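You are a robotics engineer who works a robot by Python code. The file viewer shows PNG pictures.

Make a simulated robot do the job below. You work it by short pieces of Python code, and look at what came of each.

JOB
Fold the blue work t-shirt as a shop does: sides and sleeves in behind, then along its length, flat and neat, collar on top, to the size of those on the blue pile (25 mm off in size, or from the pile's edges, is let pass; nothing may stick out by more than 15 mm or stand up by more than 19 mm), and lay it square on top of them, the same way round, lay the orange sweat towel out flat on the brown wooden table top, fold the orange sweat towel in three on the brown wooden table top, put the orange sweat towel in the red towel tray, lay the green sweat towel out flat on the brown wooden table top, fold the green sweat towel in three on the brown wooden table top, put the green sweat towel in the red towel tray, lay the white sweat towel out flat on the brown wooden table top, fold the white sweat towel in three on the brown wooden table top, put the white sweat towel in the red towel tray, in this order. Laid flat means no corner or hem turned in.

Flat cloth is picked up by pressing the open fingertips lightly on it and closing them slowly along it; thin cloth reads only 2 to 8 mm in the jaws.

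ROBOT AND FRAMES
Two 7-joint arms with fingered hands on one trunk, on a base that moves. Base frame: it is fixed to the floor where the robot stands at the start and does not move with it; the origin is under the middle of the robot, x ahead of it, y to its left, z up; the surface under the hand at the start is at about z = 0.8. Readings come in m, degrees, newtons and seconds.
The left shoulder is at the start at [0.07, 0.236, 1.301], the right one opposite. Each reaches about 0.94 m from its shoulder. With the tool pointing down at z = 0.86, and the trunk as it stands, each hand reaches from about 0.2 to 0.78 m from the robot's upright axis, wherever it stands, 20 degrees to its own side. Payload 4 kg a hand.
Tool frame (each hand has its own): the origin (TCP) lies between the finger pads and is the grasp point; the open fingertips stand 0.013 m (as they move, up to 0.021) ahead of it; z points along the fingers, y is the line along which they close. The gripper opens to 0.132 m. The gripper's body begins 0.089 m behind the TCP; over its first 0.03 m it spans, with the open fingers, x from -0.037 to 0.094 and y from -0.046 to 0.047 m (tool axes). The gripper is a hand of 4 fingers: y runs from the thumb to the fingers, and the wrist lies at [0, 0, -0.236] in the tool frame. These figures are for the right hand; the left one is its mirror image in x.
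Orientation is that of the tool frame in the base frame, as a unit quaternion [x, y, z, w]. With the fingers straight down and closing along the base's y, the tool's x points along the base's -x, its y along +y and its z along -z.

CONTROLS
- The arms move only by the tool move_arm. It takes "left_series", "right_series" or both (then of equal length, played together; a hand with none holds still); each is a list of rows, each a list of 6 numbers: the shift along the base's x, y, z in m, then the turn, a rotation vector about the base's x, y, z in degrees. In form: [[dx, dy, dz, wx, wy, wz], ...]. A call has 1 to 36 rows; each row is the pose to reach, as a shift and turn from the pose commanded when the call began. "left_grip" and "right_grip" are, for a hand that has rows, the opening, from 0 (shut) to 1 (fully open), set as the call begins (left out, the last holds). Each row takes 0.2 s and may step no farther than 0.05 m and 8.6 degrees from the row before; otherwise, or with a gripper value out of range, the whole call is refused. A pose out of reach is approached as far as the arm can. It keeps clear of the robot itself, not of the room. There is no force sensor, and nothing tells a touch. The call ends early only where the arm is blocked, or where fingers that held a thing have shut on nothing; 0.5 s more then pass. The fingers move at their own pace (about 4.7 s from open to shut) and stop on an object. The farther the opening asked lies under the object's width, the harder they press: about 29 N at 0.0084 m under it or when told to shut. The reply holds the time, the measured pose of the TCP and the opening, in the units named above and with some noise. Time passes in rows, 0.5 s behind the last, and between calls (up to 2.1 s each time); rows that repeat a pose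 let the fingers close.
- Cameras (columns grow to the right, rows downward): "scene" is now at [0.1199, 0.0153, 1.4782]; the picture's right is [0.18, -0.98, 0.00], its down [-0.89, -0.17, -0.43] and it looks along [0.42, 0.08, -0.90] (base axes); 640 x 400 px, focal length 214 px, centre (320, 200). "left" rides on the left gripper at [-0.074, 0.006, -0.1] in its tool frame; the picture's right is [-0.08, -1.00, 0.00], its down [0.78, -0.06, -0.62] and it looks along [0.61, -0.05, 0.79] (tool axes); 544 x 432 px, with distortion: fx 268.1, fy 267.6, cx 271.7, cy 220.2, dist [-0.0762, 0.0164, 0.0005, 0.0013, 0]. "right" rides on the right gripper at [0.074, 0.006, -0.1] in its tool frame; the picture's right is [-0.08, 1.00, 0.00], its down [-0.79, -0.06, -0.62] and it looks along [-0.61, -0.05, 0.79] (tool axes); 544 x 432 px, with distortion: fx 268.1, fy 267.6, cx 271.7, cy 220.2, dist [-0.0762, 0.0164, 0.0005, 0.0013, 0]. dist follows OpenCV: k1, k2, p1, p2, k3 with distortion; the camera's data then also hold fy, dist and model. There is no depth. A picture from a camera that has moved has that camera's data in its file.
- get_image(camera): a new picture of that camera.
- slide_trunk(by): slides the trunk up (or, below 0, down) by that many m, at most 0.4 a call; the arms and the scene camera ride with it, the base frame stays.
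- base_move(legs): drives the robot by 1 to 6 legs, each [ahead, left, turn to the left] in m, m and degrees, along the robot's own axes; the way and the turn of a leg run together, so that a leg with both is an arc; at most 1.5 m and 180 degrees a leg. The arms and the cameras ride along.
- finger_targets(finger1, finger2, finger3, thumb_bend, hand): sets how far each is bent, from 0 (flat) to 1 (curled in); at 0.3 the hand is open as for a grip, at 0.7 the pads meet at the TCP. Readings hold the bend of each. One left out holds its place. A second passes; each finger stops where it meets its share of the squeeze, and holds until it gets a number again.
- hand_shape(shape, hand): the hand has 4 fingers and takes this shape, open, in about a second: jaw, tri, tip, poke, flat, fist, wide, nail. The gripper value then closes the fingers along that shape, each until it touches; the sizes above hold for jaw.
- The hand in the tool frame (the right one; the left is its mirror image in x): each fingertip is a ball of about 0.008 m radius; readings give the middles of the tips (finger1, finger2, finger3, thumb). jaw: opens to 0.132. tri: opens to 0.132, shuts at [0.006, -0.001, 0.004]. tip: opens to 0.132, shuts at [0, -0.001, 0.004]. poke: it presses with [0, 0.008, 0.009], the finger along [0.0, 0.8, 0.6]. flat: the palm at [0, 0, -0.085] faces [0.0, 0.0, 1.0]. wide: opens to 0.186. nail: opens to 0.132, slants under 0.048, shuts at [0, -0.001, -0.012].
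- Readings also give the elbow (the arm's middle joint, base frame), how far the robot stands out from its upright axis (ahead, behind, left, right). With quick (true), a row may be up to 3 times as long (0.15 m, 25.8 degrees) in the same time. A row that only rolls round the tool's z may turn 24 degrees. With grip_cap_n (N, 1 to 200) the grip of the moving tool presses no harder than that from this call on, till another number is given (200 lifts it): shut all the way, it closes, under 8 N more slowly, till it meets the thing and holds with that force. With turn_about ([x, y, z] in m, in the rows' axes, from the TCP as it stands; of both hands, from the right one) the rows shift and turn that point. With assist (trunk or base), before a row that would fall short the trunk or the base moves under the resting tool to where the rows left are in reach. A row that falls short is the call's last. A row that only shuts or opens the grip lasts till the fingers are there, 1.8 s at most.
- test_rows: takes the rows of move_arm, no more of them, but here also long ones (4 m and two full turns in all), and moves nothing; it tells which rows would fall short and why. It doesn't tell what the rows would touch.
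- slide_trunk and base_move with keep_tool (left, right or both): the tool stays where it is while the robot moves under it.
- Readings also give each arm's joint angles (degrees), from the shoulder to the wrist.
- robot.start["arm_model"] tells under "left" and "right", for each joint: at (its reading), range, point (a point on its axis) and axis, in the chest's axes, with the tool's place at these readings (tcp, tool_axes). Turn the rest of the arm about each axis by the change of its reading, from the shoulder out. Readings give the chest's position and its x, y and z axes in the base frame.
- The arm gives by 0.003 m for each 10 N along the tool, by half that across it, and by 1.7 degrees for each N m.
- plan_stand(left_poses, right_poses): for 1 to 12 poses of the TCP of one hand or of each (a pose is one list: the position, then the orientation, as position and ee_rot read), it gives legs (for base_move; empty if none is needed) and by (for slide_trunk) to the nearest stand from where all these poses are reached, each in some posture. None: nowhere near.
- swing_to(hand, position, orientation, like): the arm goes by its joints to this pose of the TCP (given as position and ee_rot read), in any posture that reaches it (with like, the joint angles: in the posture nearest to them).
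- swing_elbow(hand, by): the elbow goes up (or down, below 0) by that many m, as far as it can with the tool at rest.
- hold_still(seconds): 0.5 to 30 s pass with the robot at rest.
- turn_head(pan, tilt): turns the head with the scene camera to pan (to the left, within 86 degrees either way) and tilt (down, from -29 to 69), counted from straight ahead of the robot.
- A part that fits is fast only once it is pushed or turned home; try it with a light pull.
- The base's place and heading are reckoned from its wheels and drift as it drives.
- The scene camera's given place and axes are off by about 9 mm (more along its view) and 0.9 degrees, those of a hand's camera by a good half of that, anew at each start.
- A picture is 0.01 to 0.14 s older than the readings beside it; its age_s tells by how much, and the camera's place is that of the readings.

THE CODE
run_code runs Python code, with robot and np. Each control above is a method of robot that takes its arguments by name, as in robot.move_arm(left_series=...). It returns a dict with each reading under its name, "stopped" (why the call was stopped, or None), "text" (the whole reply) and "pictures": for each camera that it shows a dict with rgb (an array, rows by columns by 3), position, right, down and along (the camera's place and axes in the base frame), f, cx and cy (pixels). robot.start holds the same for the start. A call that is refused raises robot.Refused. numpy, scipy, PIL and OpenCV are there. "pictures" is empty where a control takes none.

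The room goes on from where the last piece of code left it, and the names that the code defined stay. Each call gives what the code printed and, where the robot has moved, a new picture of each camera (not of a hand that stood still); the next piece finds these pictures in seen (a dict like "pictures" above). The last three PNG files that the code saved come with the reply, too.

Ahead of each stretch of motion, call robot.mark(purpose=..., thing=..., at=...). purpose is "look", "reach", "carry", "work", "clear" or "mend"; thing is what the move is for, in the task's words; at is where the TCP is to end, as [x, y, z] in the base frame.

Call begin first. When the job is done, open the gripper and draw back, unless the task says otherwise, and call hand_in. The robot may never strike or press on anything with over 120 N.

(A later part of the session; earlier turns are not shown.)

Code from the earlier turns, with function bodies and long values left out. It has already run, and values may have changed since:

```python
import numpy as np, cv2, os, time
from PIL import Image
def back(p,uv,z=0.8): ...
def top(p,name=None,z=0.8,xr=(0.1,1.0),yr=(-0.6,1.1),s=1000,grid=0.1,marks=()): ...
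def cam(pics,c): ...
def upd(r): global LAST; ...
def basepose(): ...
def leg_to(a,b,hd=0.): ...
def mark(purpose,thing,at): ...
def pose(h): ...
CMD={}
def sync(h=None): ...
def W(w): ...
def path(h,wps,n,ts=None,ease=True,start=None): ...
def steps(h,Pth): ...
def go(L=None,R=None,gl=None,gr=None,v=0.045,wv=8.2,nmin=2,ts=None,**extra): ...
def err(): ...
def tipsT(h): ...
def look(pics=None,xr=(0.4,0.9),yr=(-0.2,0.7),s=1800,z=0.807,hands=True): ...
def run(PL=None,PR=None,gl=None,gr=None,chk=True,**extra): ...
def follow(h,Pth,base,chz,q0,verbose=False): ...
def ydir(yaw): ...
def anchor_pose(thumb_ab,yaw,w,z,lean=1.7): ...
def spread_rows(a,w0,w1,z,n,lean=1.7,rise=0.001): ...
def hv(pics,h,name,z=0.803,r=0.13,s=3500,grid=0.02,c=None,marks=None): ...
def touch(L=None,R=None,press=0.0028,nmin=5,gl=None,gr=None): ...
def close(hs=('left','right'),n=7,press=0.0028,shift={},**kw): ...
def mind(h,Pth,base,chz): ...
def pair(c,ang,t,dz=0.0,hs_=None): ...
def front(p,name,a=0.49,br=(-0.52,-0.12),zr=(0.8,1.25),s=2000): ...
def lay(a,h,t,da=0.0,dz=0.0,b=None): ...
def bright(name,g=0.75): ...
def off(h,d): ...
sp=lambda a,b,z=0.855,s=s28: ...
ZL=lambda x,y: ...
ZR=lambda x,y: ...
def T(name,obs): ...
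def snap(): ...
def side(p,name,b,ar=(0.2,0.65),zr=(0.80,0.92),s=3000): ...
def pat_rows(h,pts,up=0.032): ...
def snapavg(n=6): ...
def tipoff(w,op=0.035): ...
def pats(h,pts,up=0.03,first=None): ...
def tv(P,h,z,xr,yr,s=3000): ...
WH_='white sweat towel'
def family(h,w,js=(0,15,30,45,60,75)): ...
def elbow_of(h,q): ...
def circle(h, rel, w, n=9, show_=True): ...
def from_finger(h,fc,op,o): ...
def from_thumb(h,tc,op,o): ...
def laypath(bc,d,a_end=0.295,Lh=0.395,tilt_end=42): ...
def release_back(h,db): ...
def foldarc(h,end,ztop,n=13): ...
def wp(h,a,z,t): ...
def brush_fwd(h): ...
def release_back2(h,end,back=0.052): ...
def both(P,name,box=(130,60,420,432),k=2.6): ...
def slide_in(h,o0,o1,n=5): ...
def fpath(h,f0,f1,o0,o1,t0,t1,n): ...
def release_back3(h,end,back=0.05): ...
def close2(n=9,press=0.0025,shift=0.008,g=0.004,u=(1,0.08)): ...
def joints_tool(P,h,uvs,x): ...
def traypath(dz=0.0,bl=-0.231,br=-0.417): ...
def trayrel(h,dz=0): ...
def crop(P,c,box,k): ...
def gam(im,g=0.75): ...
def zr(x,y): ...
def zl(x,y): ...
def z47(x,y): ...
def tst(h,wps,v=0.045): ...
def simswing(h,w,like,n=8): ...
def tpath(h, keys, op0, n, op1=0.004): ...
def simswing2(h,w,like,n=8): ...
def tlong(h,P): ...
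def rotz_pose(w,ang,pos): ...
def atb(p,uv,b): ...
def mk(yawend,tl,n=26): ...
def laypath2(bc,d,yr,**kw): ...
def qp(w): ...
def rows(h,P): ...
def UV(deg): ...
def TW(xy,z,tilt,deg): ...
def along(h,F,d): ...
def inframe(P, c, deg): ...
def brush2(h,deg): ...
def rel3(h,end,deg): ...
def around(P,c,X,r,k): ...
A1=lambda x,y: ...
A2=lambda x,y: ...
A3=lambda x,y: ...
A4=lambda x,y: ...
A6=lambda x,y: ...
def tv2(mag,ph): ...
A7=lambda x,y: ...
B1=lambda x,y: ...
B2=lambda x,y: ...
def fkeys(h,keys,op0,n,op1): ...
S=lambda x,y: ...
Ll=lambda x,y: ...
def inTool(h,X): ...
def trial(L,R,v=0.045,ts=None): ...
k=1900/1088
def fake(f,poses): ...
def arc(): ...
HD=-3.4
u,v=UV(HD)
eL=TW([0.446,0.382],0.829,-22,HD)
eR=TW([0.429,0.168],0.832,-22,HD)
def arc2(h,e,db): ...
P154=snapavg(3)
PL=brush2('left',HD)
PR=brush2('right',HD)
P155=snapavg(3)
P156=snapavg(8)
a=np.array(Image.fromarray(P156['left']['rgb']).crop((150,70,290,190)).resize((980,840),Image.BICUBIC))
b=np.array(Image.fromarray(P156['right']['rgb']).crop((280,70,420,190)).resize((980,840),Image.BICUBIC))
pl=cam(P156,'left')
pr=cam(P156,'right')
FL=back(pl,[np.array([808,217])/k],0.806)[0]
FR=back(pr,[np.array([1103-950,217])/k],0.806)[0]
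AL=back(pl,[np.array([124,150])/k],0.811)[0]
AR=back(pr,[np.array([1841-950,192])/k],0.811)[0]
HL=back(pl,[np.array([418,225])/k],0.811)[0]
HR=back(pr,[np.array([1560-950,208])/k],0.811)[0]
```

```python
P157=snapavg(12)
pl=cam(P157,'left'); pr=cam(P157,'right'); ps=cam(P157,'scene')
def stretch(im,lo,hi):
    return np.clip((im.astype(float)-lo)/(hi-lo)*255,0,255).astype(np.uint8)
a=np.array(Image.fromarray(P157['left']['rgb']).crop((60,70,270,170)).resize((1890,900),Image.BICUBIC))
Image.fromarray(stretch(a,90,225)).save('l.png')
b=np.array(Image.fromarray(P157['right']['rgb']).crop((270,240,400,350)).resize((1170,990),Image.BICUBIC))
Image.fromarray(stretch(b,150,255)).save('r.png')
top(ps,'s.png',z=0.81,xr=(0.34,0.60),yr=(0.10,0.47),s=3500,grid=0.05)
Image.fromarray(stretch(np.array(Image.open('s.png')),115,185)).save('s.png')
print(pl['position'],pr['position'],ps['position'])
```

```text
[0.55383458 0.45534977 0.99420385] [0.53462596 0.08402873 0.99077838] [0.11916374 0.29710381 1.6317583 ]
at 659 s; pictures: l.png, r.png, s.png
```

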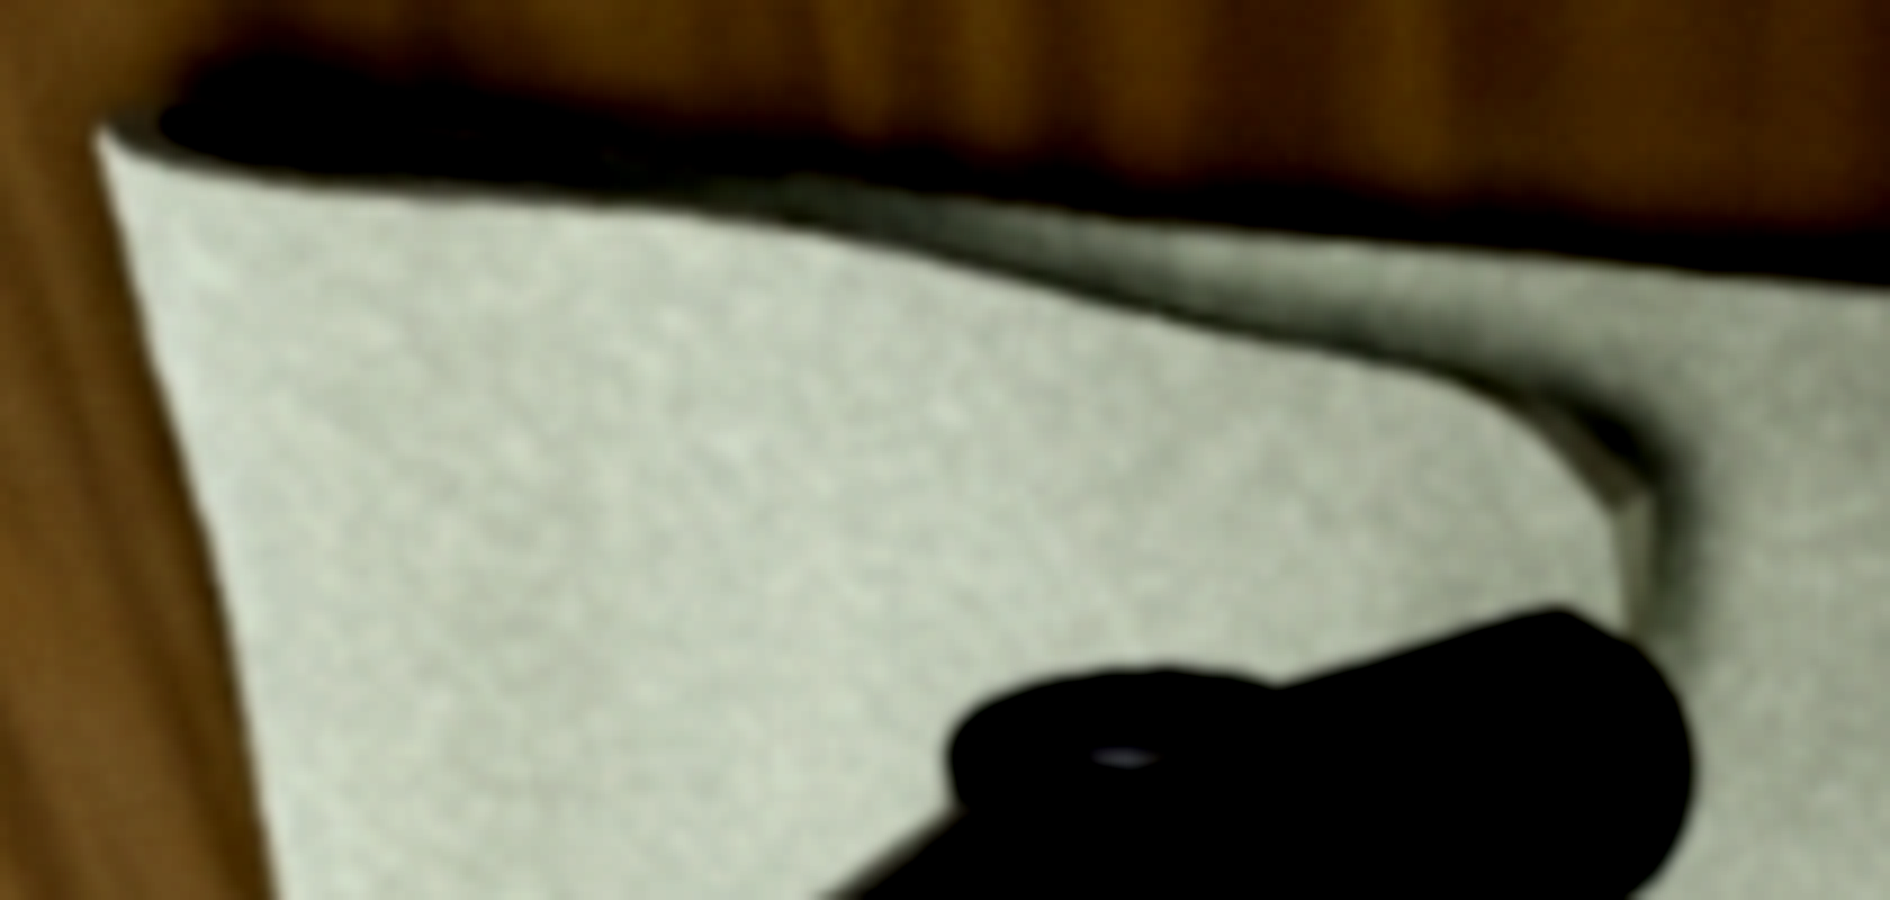

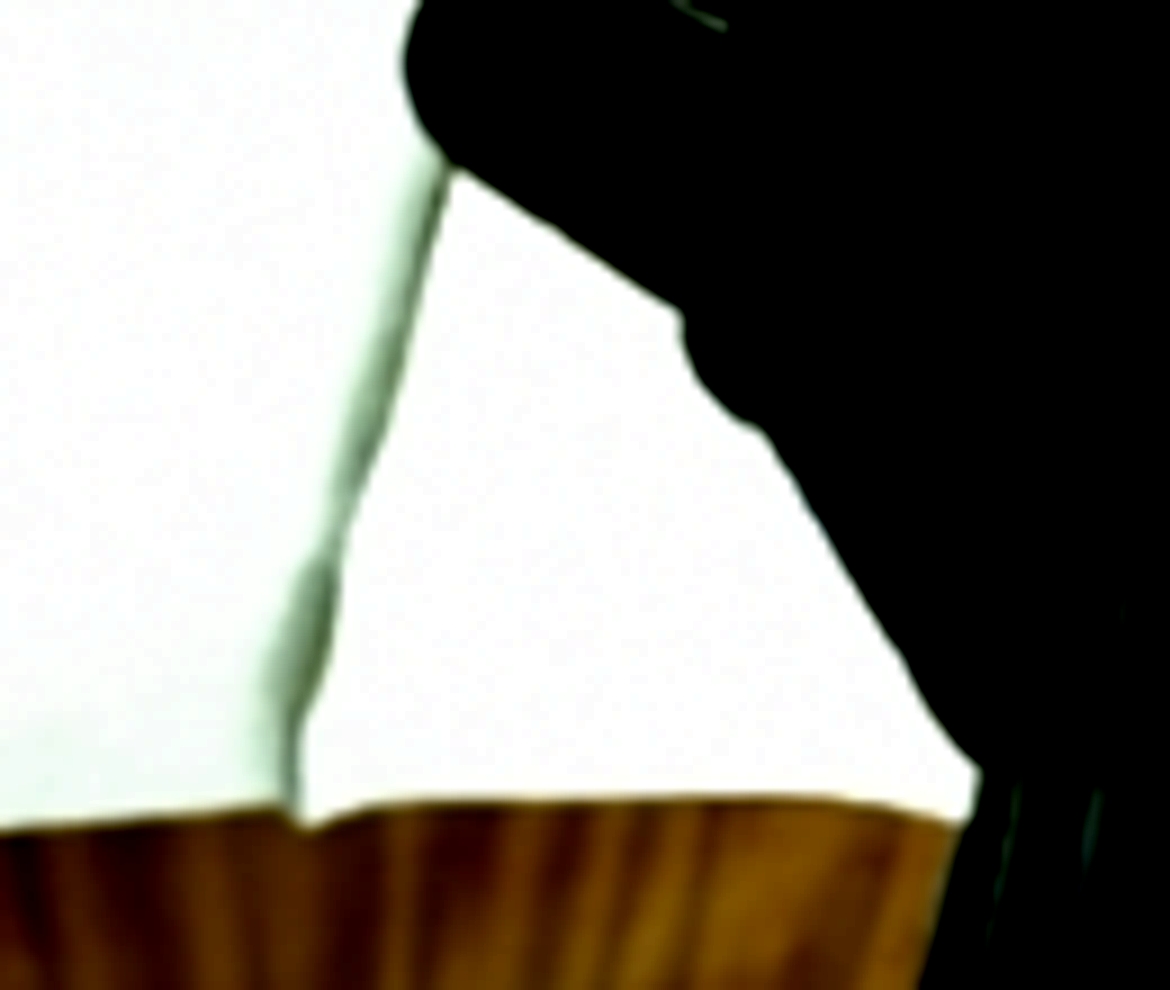

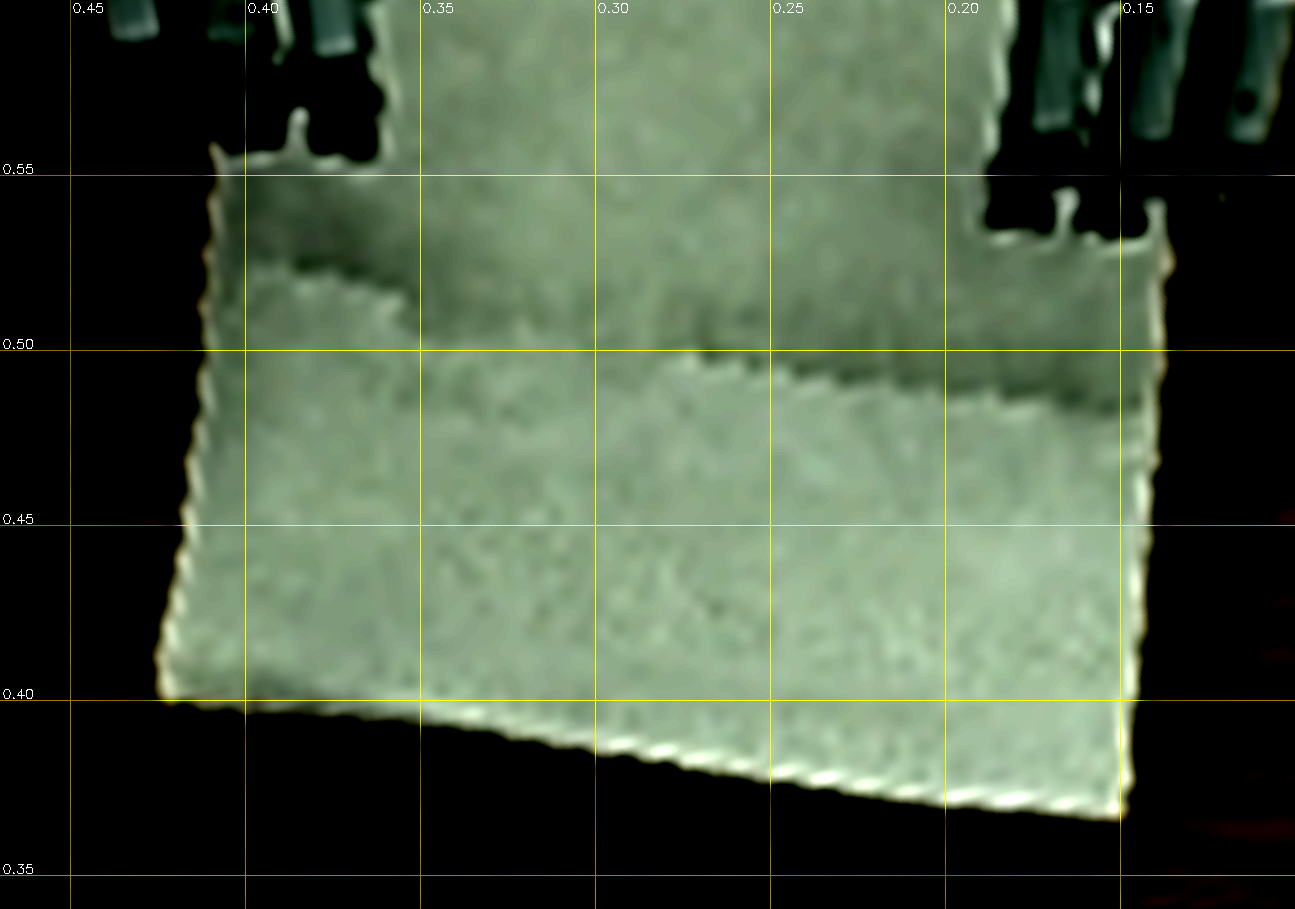

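```python
mark('reach',WH_,[0.655,0.378,0.887])
bp=basepose()
r=upd(robot.base_move(legs=[leg_to(bp[0]+0.10,bp[1],0)])); sync(); print(r.get('stopped'),basepose(),CMD)
P158=snapavg(4)
Image.fromarray(np.hstack([P158['left']['rgb'],P158['right']['rgb']])).resize((1900,754),Image.BICUBIC).save('l.png')
```

```text
None [ 0.10551645  0.28692391 -0.04284932] {'left': array([ 0.66025307,  0.38076593,  0.8861    , 86.48921865, -3.98753138,  0.16367431]), 'right': array([ 0.6444307 ,  0.16560017,  0.8888    , 86.57665929, -4.2193469 ,  0.27539612])}
at 661 s; pictures: scene, right, left, l.png
```

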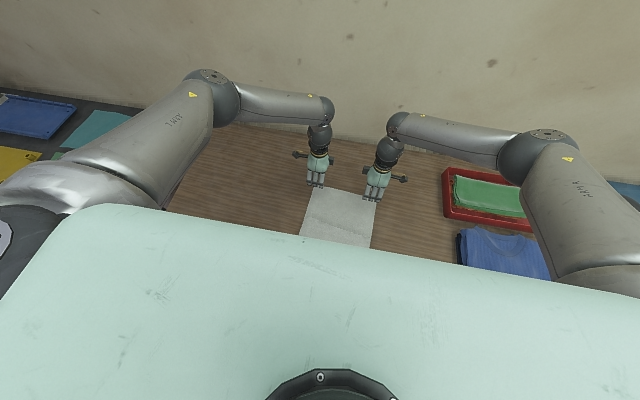

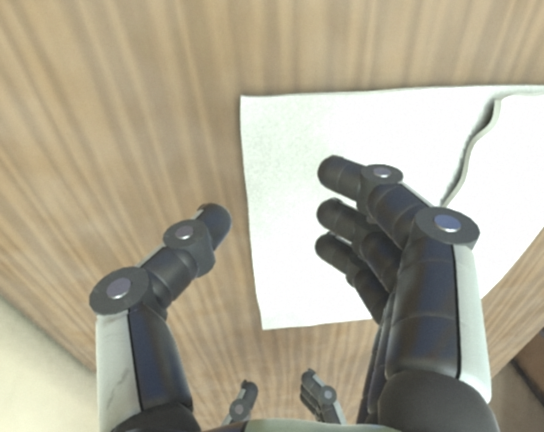

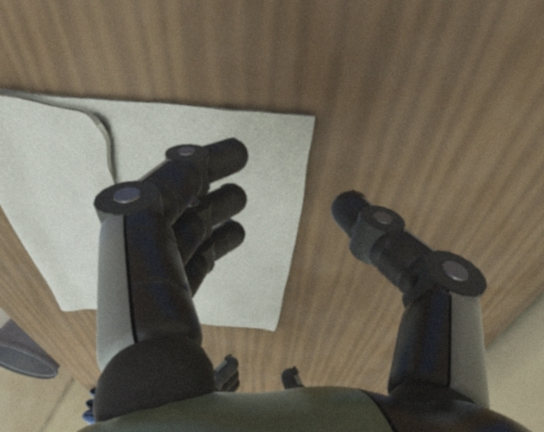

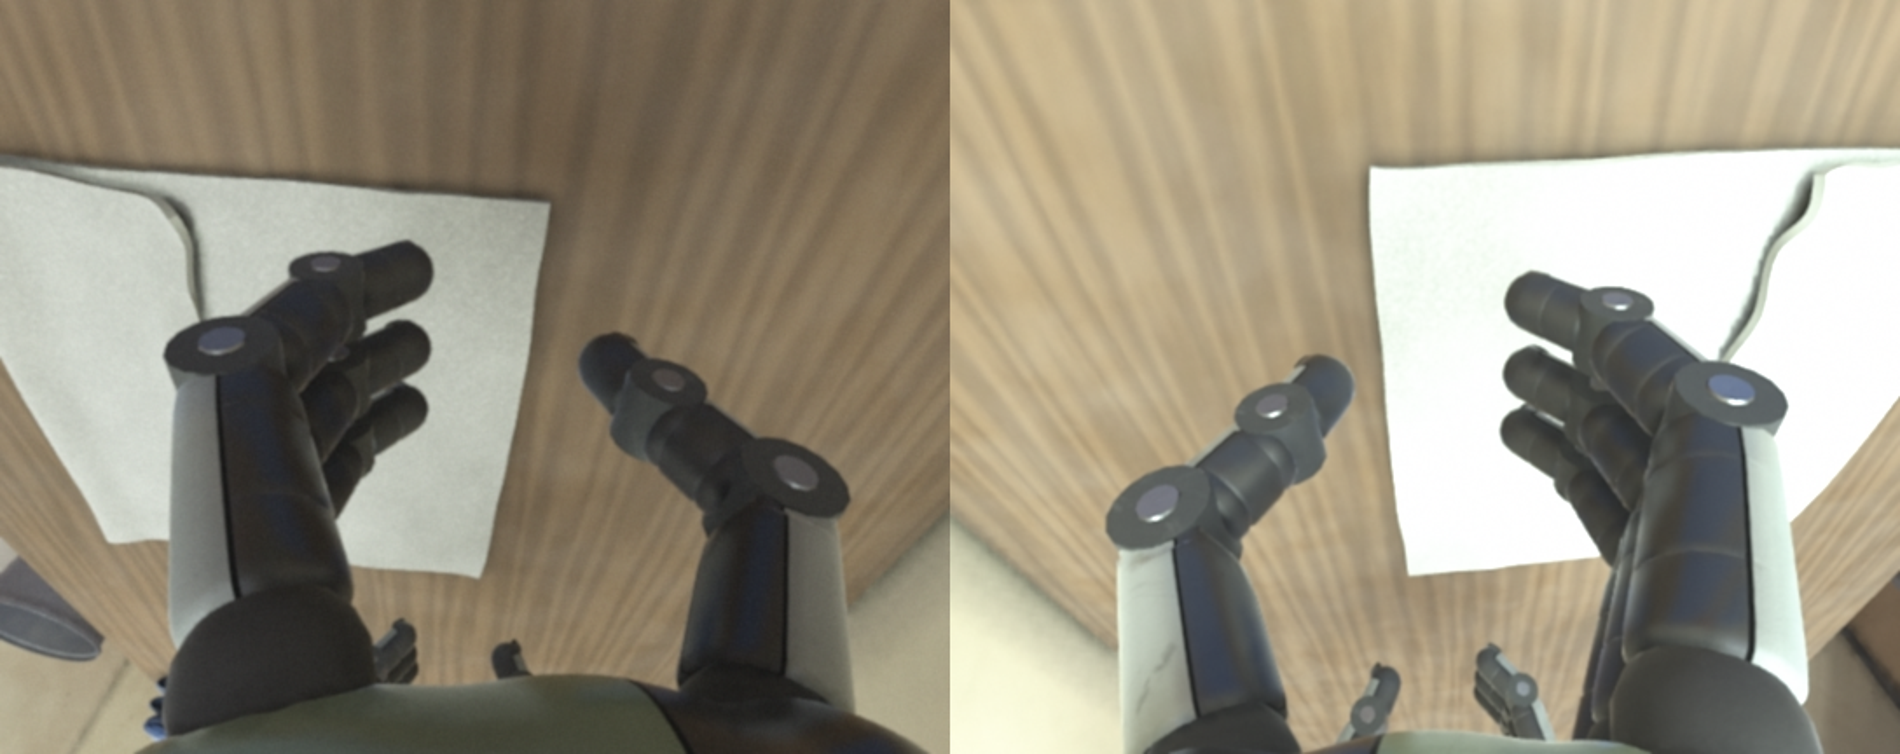

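```python
pl=cam(P158,'left'); pr=cam(P158,'right')
FL=back(pl,[np.array([549,204])/k],0.806)[0]; FR=back(pr,[np.array([1370-950,168])/k],0.806)[0]
FLh=back(pl,[np.array([539,280])/k],0.806)[0]; FRh=back(pr,[np.array([1372-950,260])/k],0.806)[0]
print(FL,FLh,FR,FRh)
gL=TW(FL[:2]-0.0175*u-0.026*v,0.8105,-4,HD); gR=TW(FR[:2]-0.0175*u+0.026*v,0.8125,-4,HD); print(gL,gR)
mark('reach',WH_,list(gL[:3]))
go([gL+W([0,0,0.022]),gL],[gR+W([0,0,0.022]),gR],v=0.028); err()
print(np.round(tipsT('left'),4)); print(np.round(tipsT('right'),4))
P159=snapavg(2); both(P159,'r.png',box=(150,100,400,330),k=3.6)
```

```text
[0.67431448 0.39985637 0.806     ] [0.67351087 0.36742747 0.806     ] [0.65366269 0.124155   0.806     ] [0.65948237 0.15975226 0.806     ]
[ 0.65530331  0.37493999  0.8105     86.6        -3.99295931  0.23722549] [ 0.63773546  0.15114709  0.8125     86.6        -3.99295931  0.23722549]
left meas-cmd mm [-1.6  0.4  1.8] deg [-0.1 -0.2 -0.1] w 0.043 bend [0.57, 0.57, 0.57, 0.57]
right meas-cmd mm [0.  0.6 5. ] deg [ 0.1 -0.4 -0.1] w 0.0423 bend [0.57, 0.57, 0.57, 0.57]
[[0.6265 0.3997 0.8093]
 [0.6243 0.3772 0.8089]
 [0.6229 0.3544 0.8088]
 [0.6843 0.3734 0.808 ]]
[[0.6072 0.13   0.814 ]
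 [0.6087 0.1533 0.8145]
 [0.6101 0.1763 0.8146]
 [0.6663 0.1495 0.8127]]
at 662 s; pictures: scene, right, left, r.png
```

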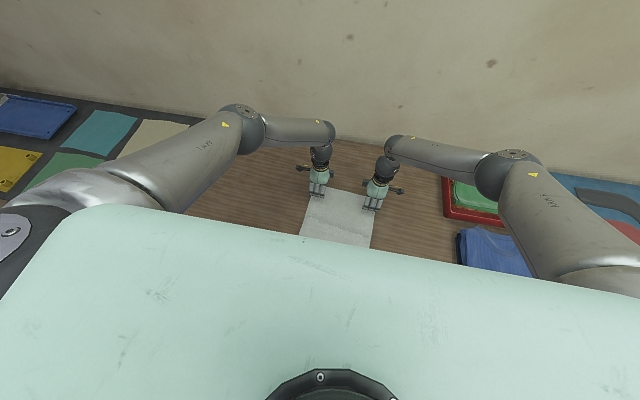

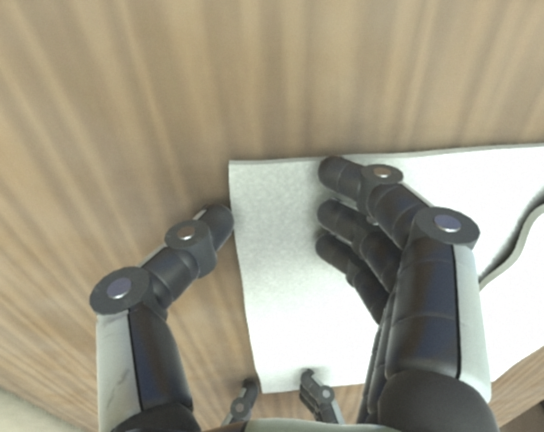

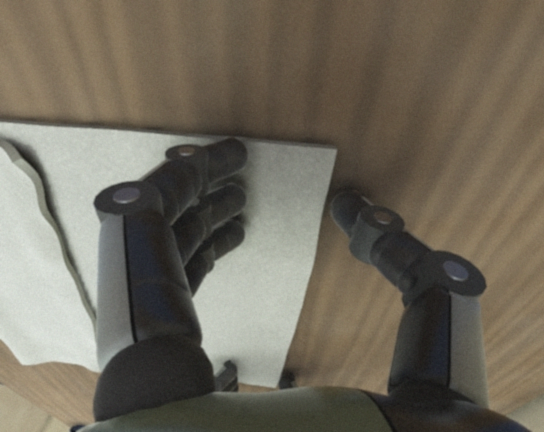

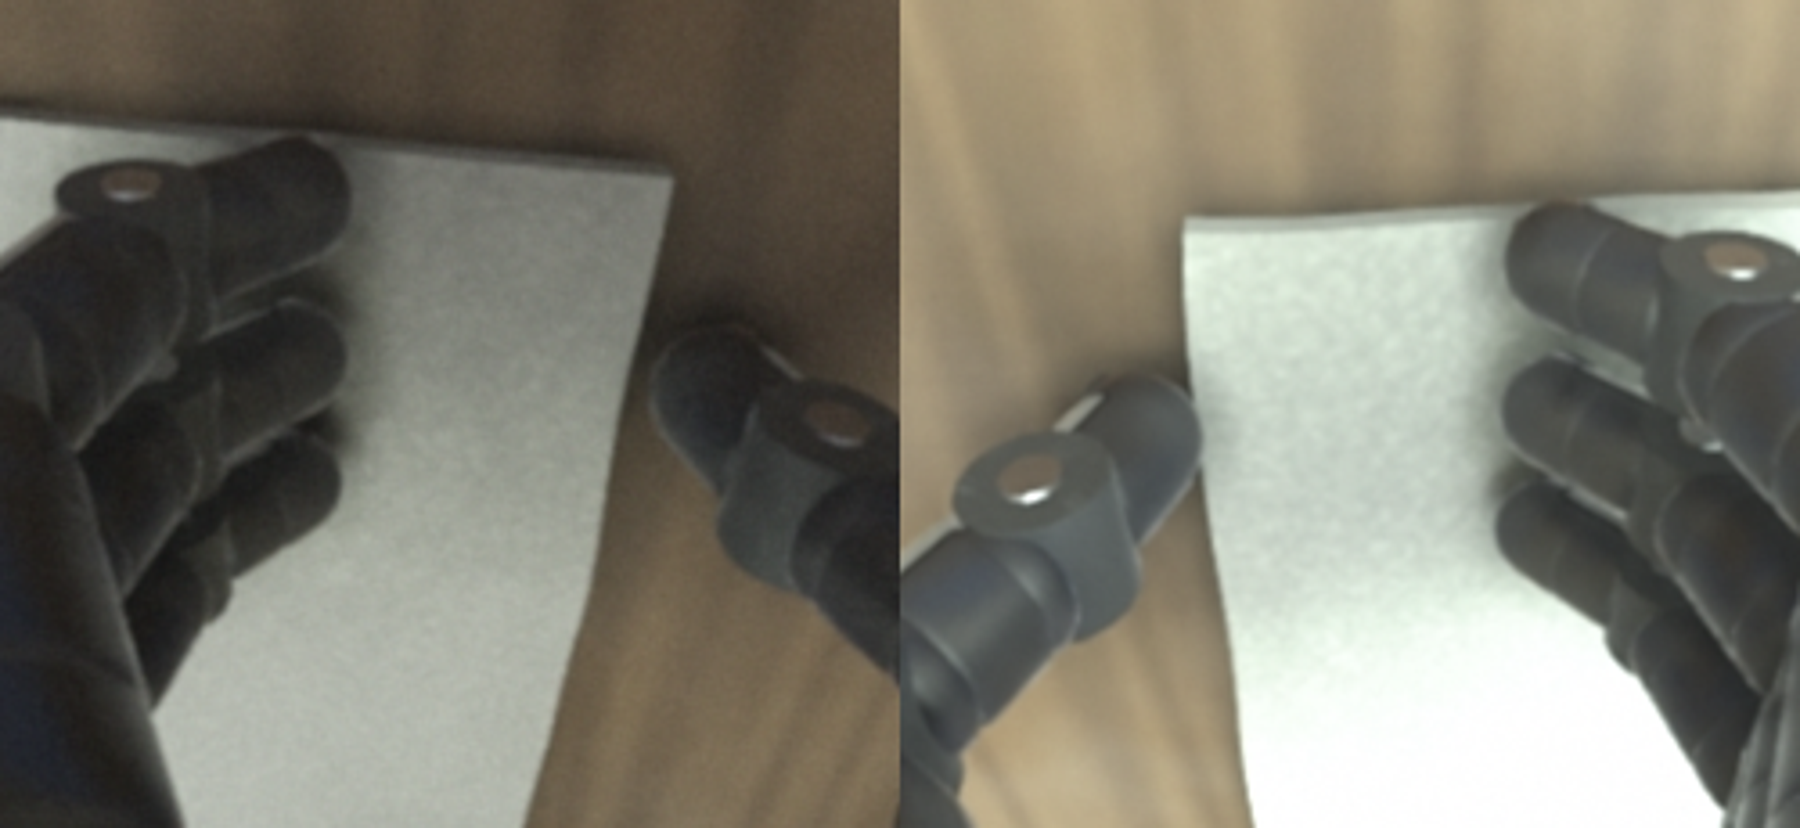

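```python
close(n=9)
P160=snapavg(4); both(P160,'r.png',box=(150,100,400,330),k=3.6); bright('r.png',0.8)
top(cam(P160,'scene'),'s.png',z=0.806,xr=(0.38,0.80),yr=(0.05,0.52),s=2000,grid=0.05)
Image.fromarray(np.hstack([P160['left']['rgb'],P160['right']['rgb']])).resize((1900,754),Image.BICUBIC).save('l.png')
```

```text
left meas-cmd mm [-2.3 -0.   3.7] deg [-0.1 -0.  -0.3] w 0.0 bend [0.71, 0.69, 0.71, 0.69]
right meas-cmd mm [-2.1  0.9  3.7] deg [ 0.1  0.3 -0. ] w 0.0007 bend [0.71, 0.66, 0.71, 0.68]
at 665 s; pictures: scene, right, left, r.png, s.png, l.png
```

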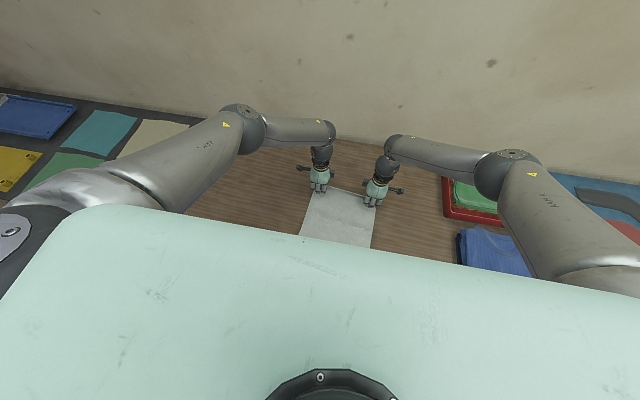

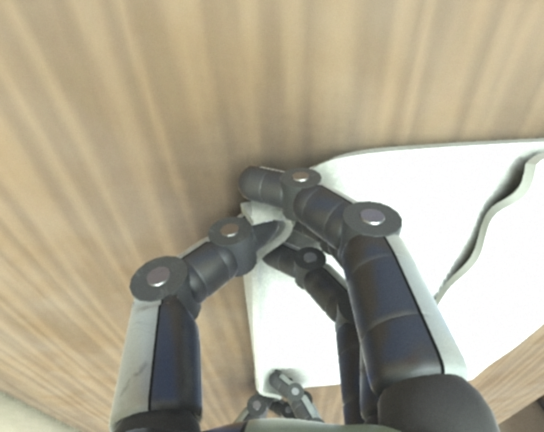

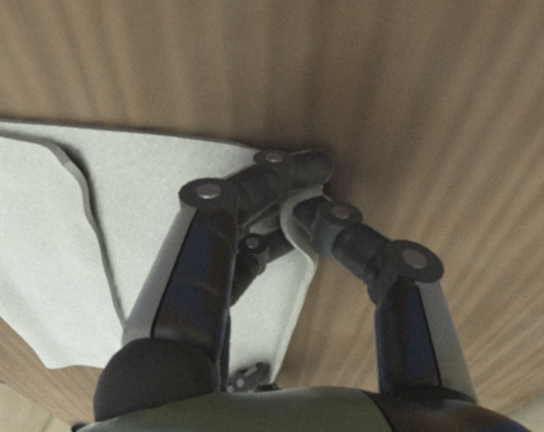

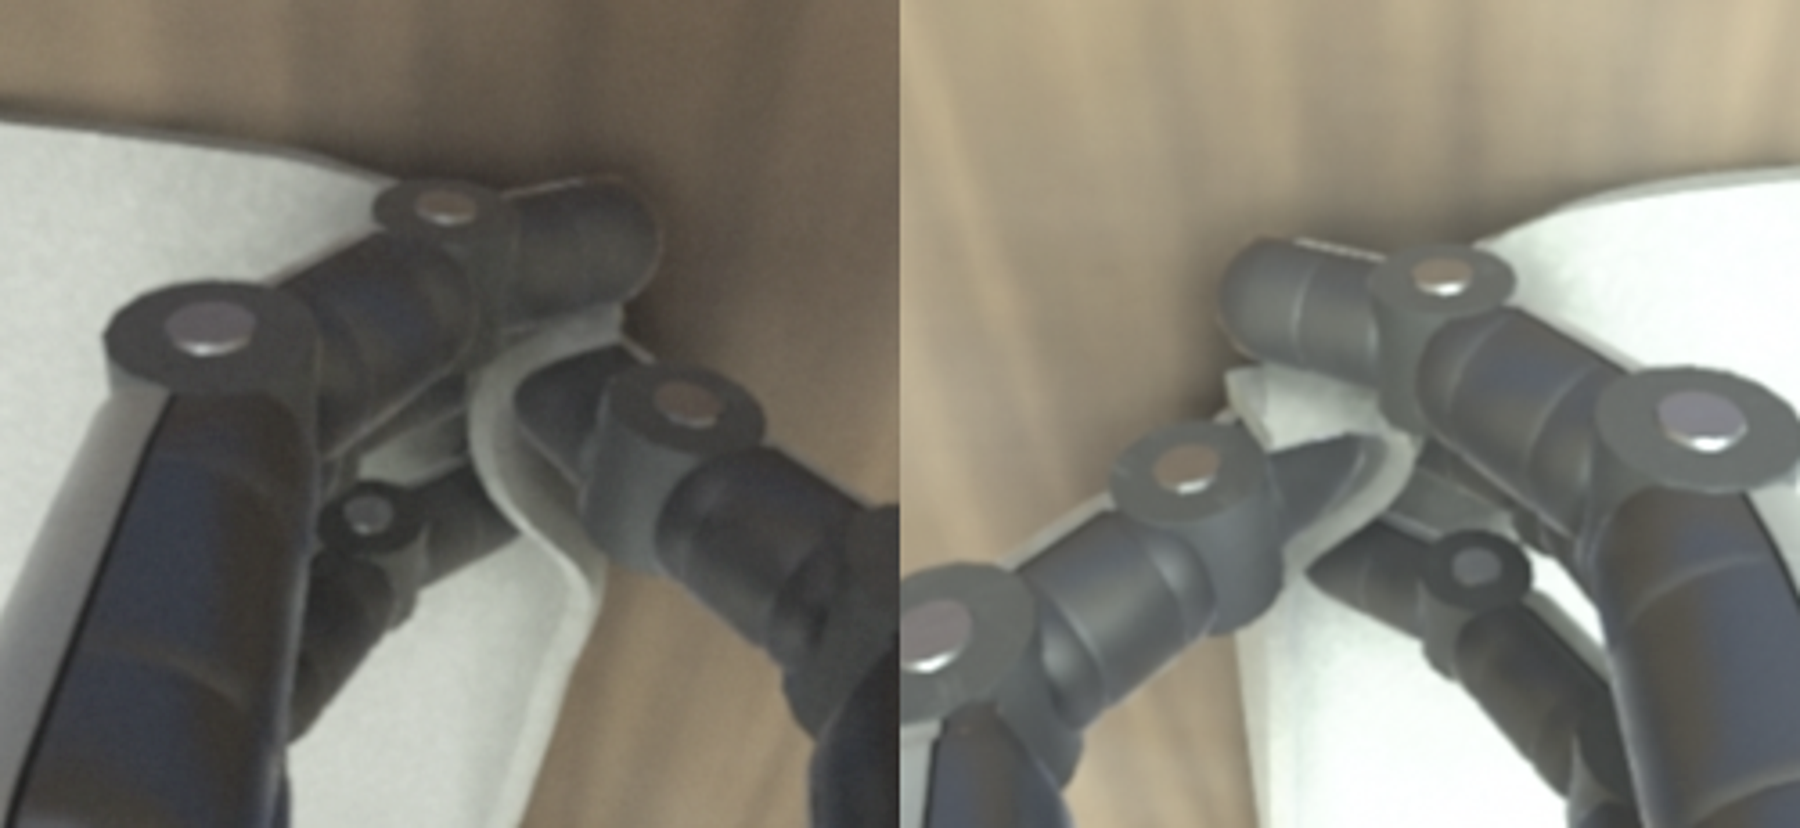

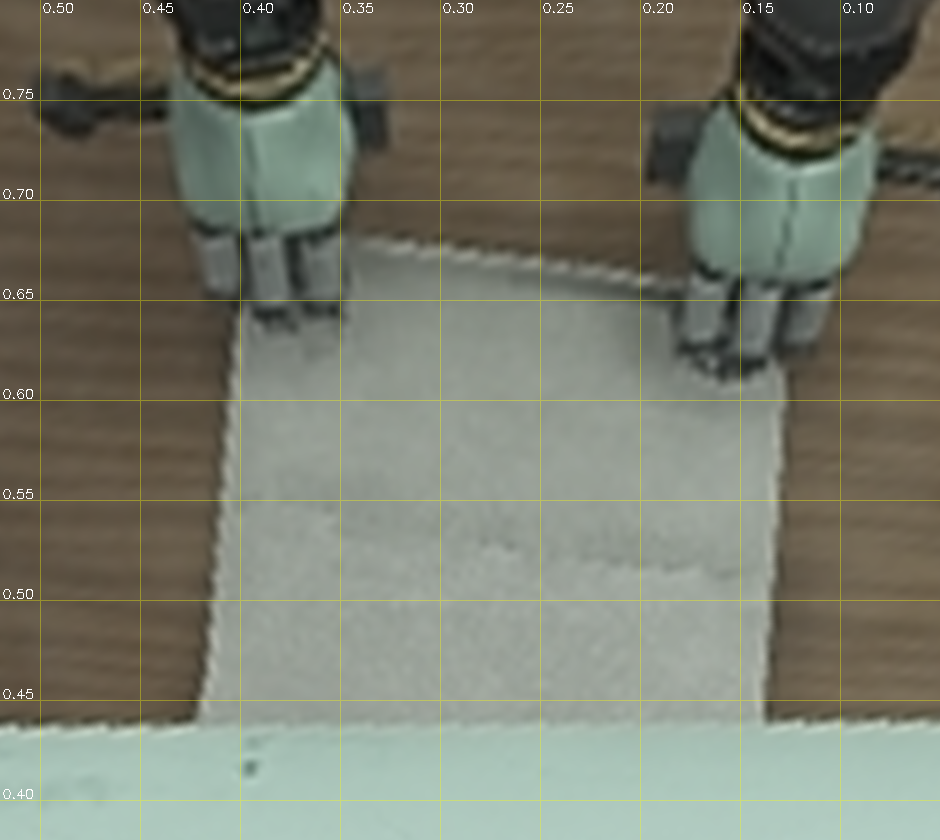

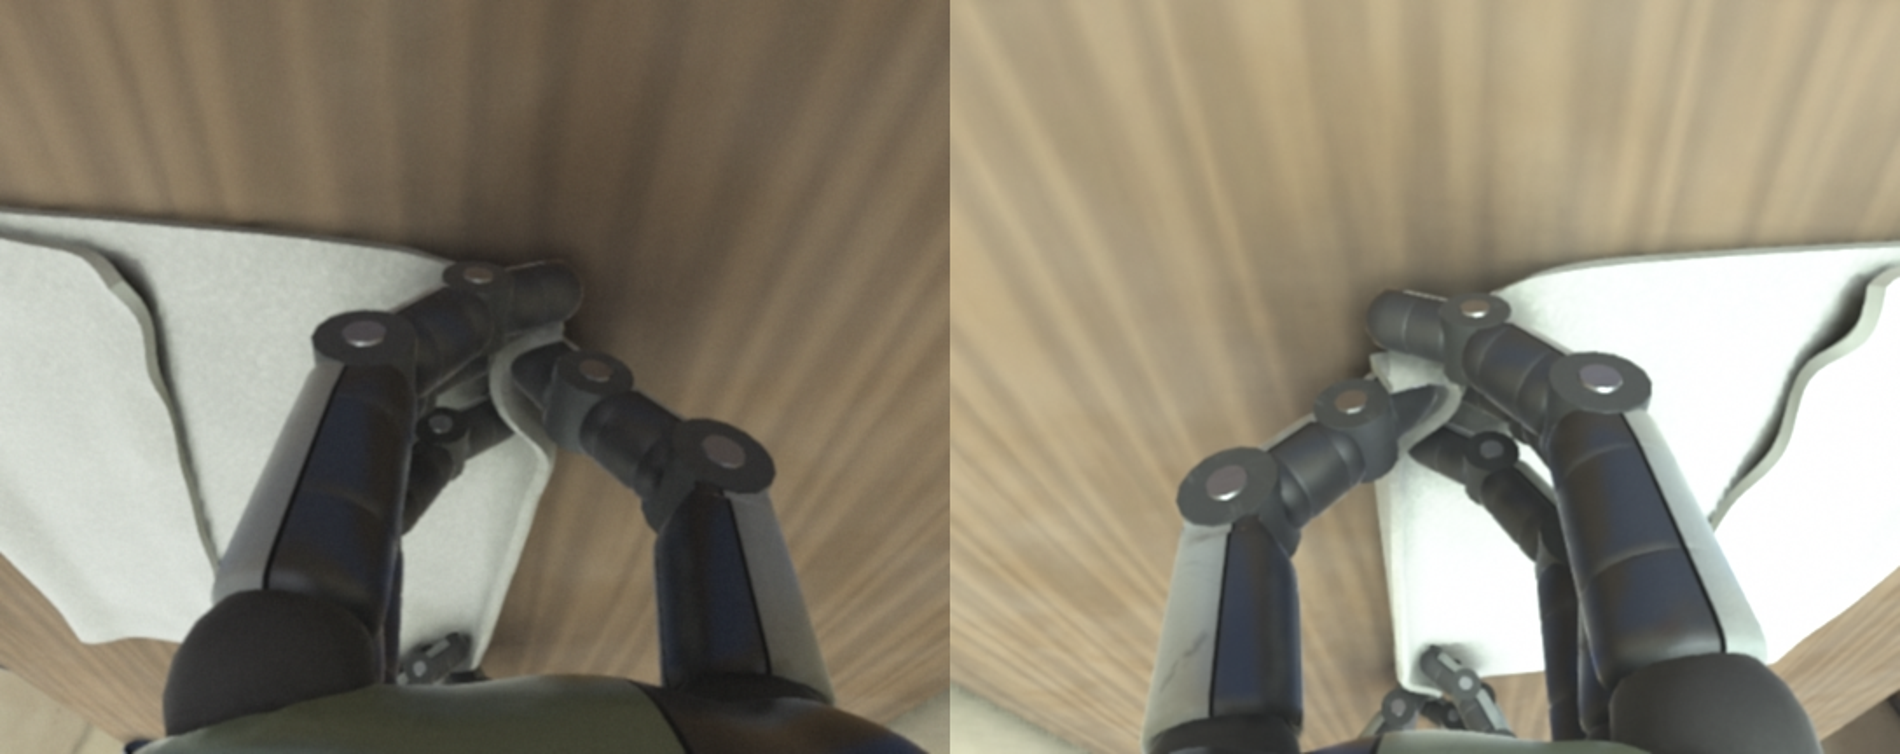

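```python
pl=cam(P160,'left'); pr=cam(P160,'right')
print(back(pl,[np.array([120,285])/k,np.array([175,430])/k,np.array([80,640])/k],0.811)); print(back(pr,[np.array([1875-950,282])/k,np.array([1785-950,430])/k,np.array([1768-950,665])/k],0.811))
eL=TW([0.487,0.383],0.848,35,HD); eR=TW([0.456,0.164],0.851,35,HD)
PL=foldarc('left',eL,0.925); PR=foldarc('right',eR,0.925)
PL[:,1]-=0.0015; PR[:,1]+=0.0015
print(np.round(np.linalg.norm(PL[:,:3]-PR[:,:3],axis=1),3),steps('left',PL),steps('right',PR))
mark('work',WH_,list(eL[:3]))
run(PL,PR); err()
P161=snapavg(4)
top(cam(P161,'scene'),'s.png',z=0.812,xr=(0.38,0.80),yr=(0.05,0.52),s=2000,grid=0.05)
Image.fromarray(np.hstack([P161['left']['rgb'],P161['right']['rgb']])).resize((1900,754),Image.BICUBIC).save('l.png')
```

```text
[[0.54567734 0.39132989 0.811     ]
 [0.53985496 0.33509738 0.811     ]
 [0.37579376 0.12072495 0.811     ]]
[[0.50700844 0.1403557  0.811     ]
 [0.51326466 0.19684159 0.811     ]
 [0.43178563 0.43772791 0.811     ]]
[0.221 0.221 0.221 0.221 0.221 0.22  0.22  0.219 0.219 0.219 0.218 0.218 0.218] (np.float64(0.027419647518009294), np.float64(4.933079596536767)) (np.float64(0.027892934890030266), np.float64(4.861364005924794))
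left meas-cmd mm [-2.6 -1.3  1.7] deg [-0.  -0.  -0.3] w 0.0 bend [0.78, 0.69, 0.74, 0.71]
right meas-cmd mm [-1.3  0.9  0.8] deg [ 0.2 -0.1  0.2] w 0.0 bend [0.78, 0.67, 0.75, 0.72]
at 668 s; pictures: scene, right, left, s.png, l.png
```

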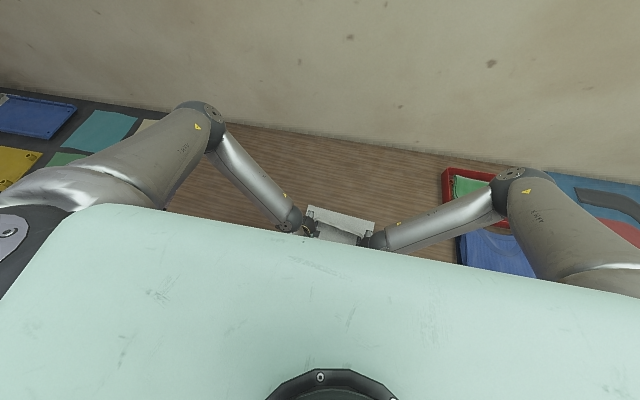

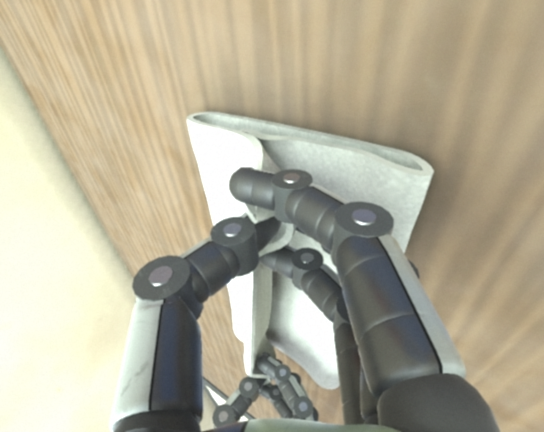

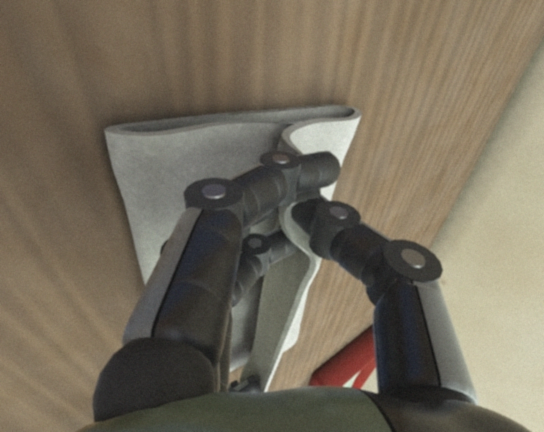

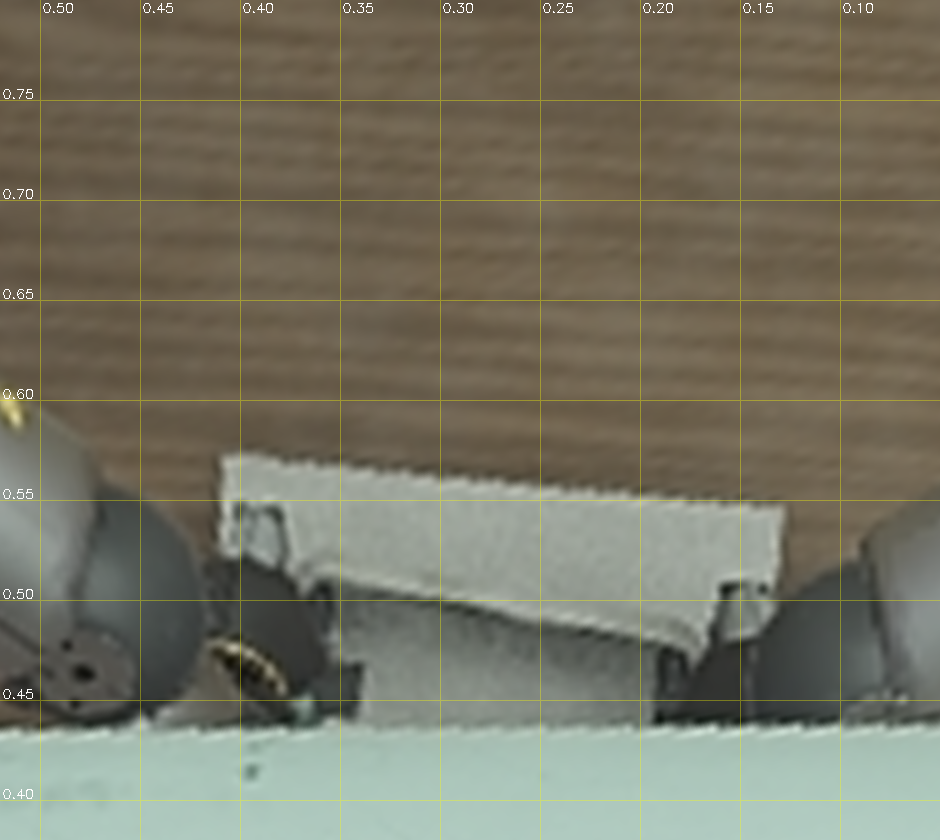

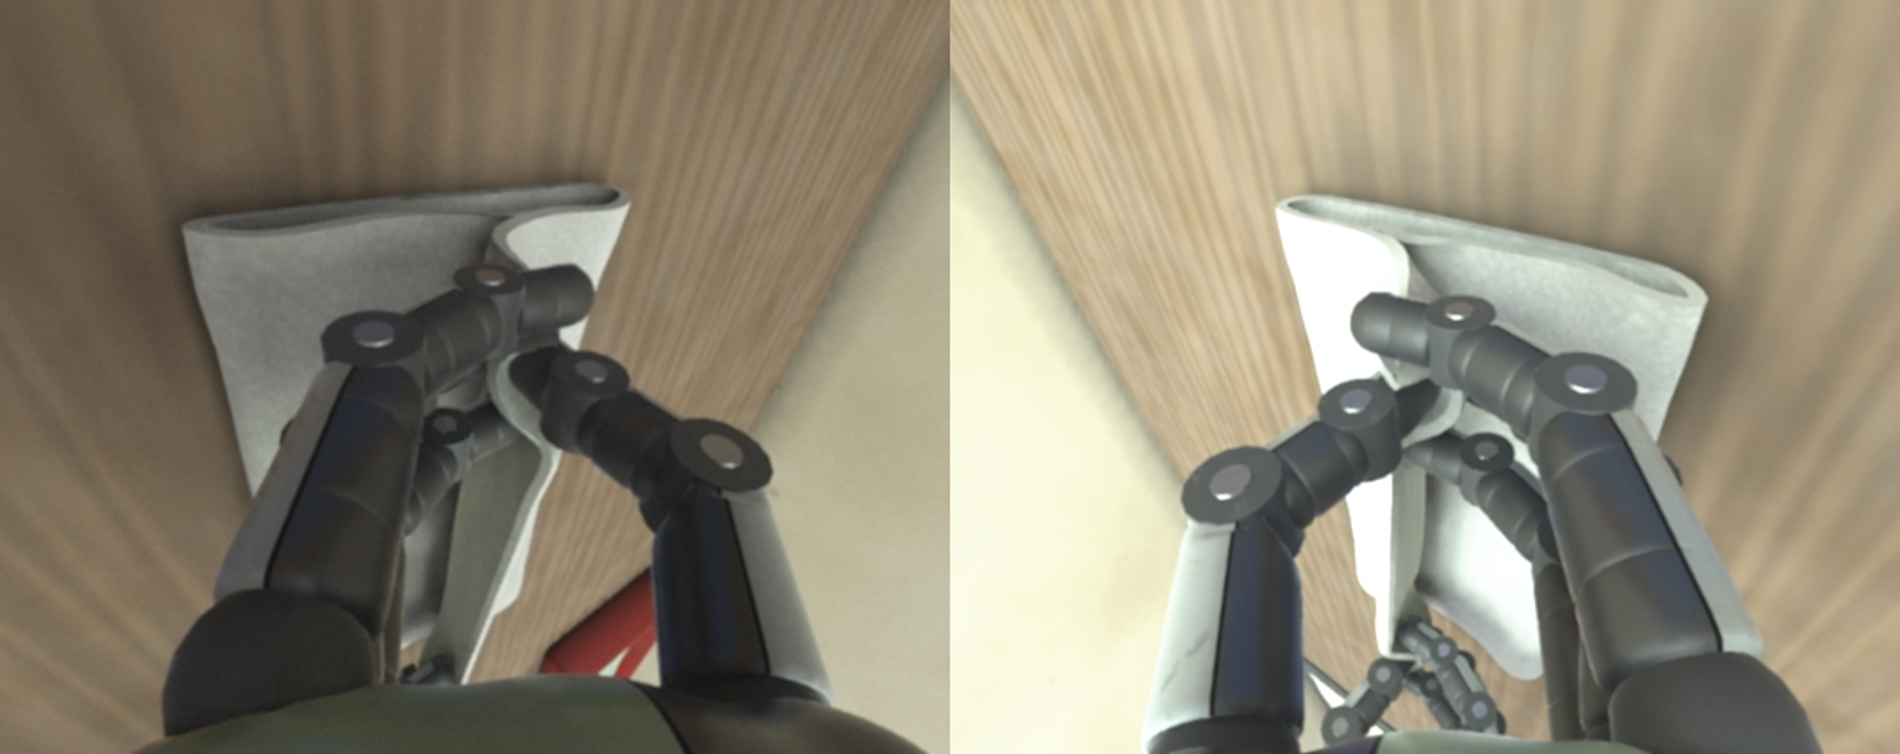

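```python
pl=cam(P161,'left'); pr=cam(P161,'right')
A1L=back(pl,[np.array([184,226])/k],0.811)[0]; A2L=back(pl,[np.array([630,198])/k],0.811)[0]
A1R=back(pr,[np.array([1706-950,297])/k],0.811)[0]; A2R=back(pr,[np.array([1277-950,206])/k],0.811)[0]
print(A1L,A2L,np.linalg.norm(A2L-A1L)); print(A1R,A2R,np.linalg.norm(A2R-A1R))
print(pose('left')[0],pose('right')[0])
a=side(pl,None,0.412,ar=(0.36,0.62),zr=(0.79,0.88),s=5000); b=side(pr,None,0.14,ar=(0.36,0.62),zr=(0.79,0.88),s=5000)
Image.fromarray(np.vstack([a,b])).save('t.png')
```

```text
[0.42016756 0.41892344 0.811     ] [0.57412264 0.39874888 0.811     ] 0.155271313221575
[0.39504003 0.14441898 0.811     ] [0.55351752 0.13428587 0.811     ] 0.1588011174397618
[0.48443622 0.38023276 0.8497    ] [0.45466147 0.16640169 0.8518    ]
at 668 s; pictures: t.png
```

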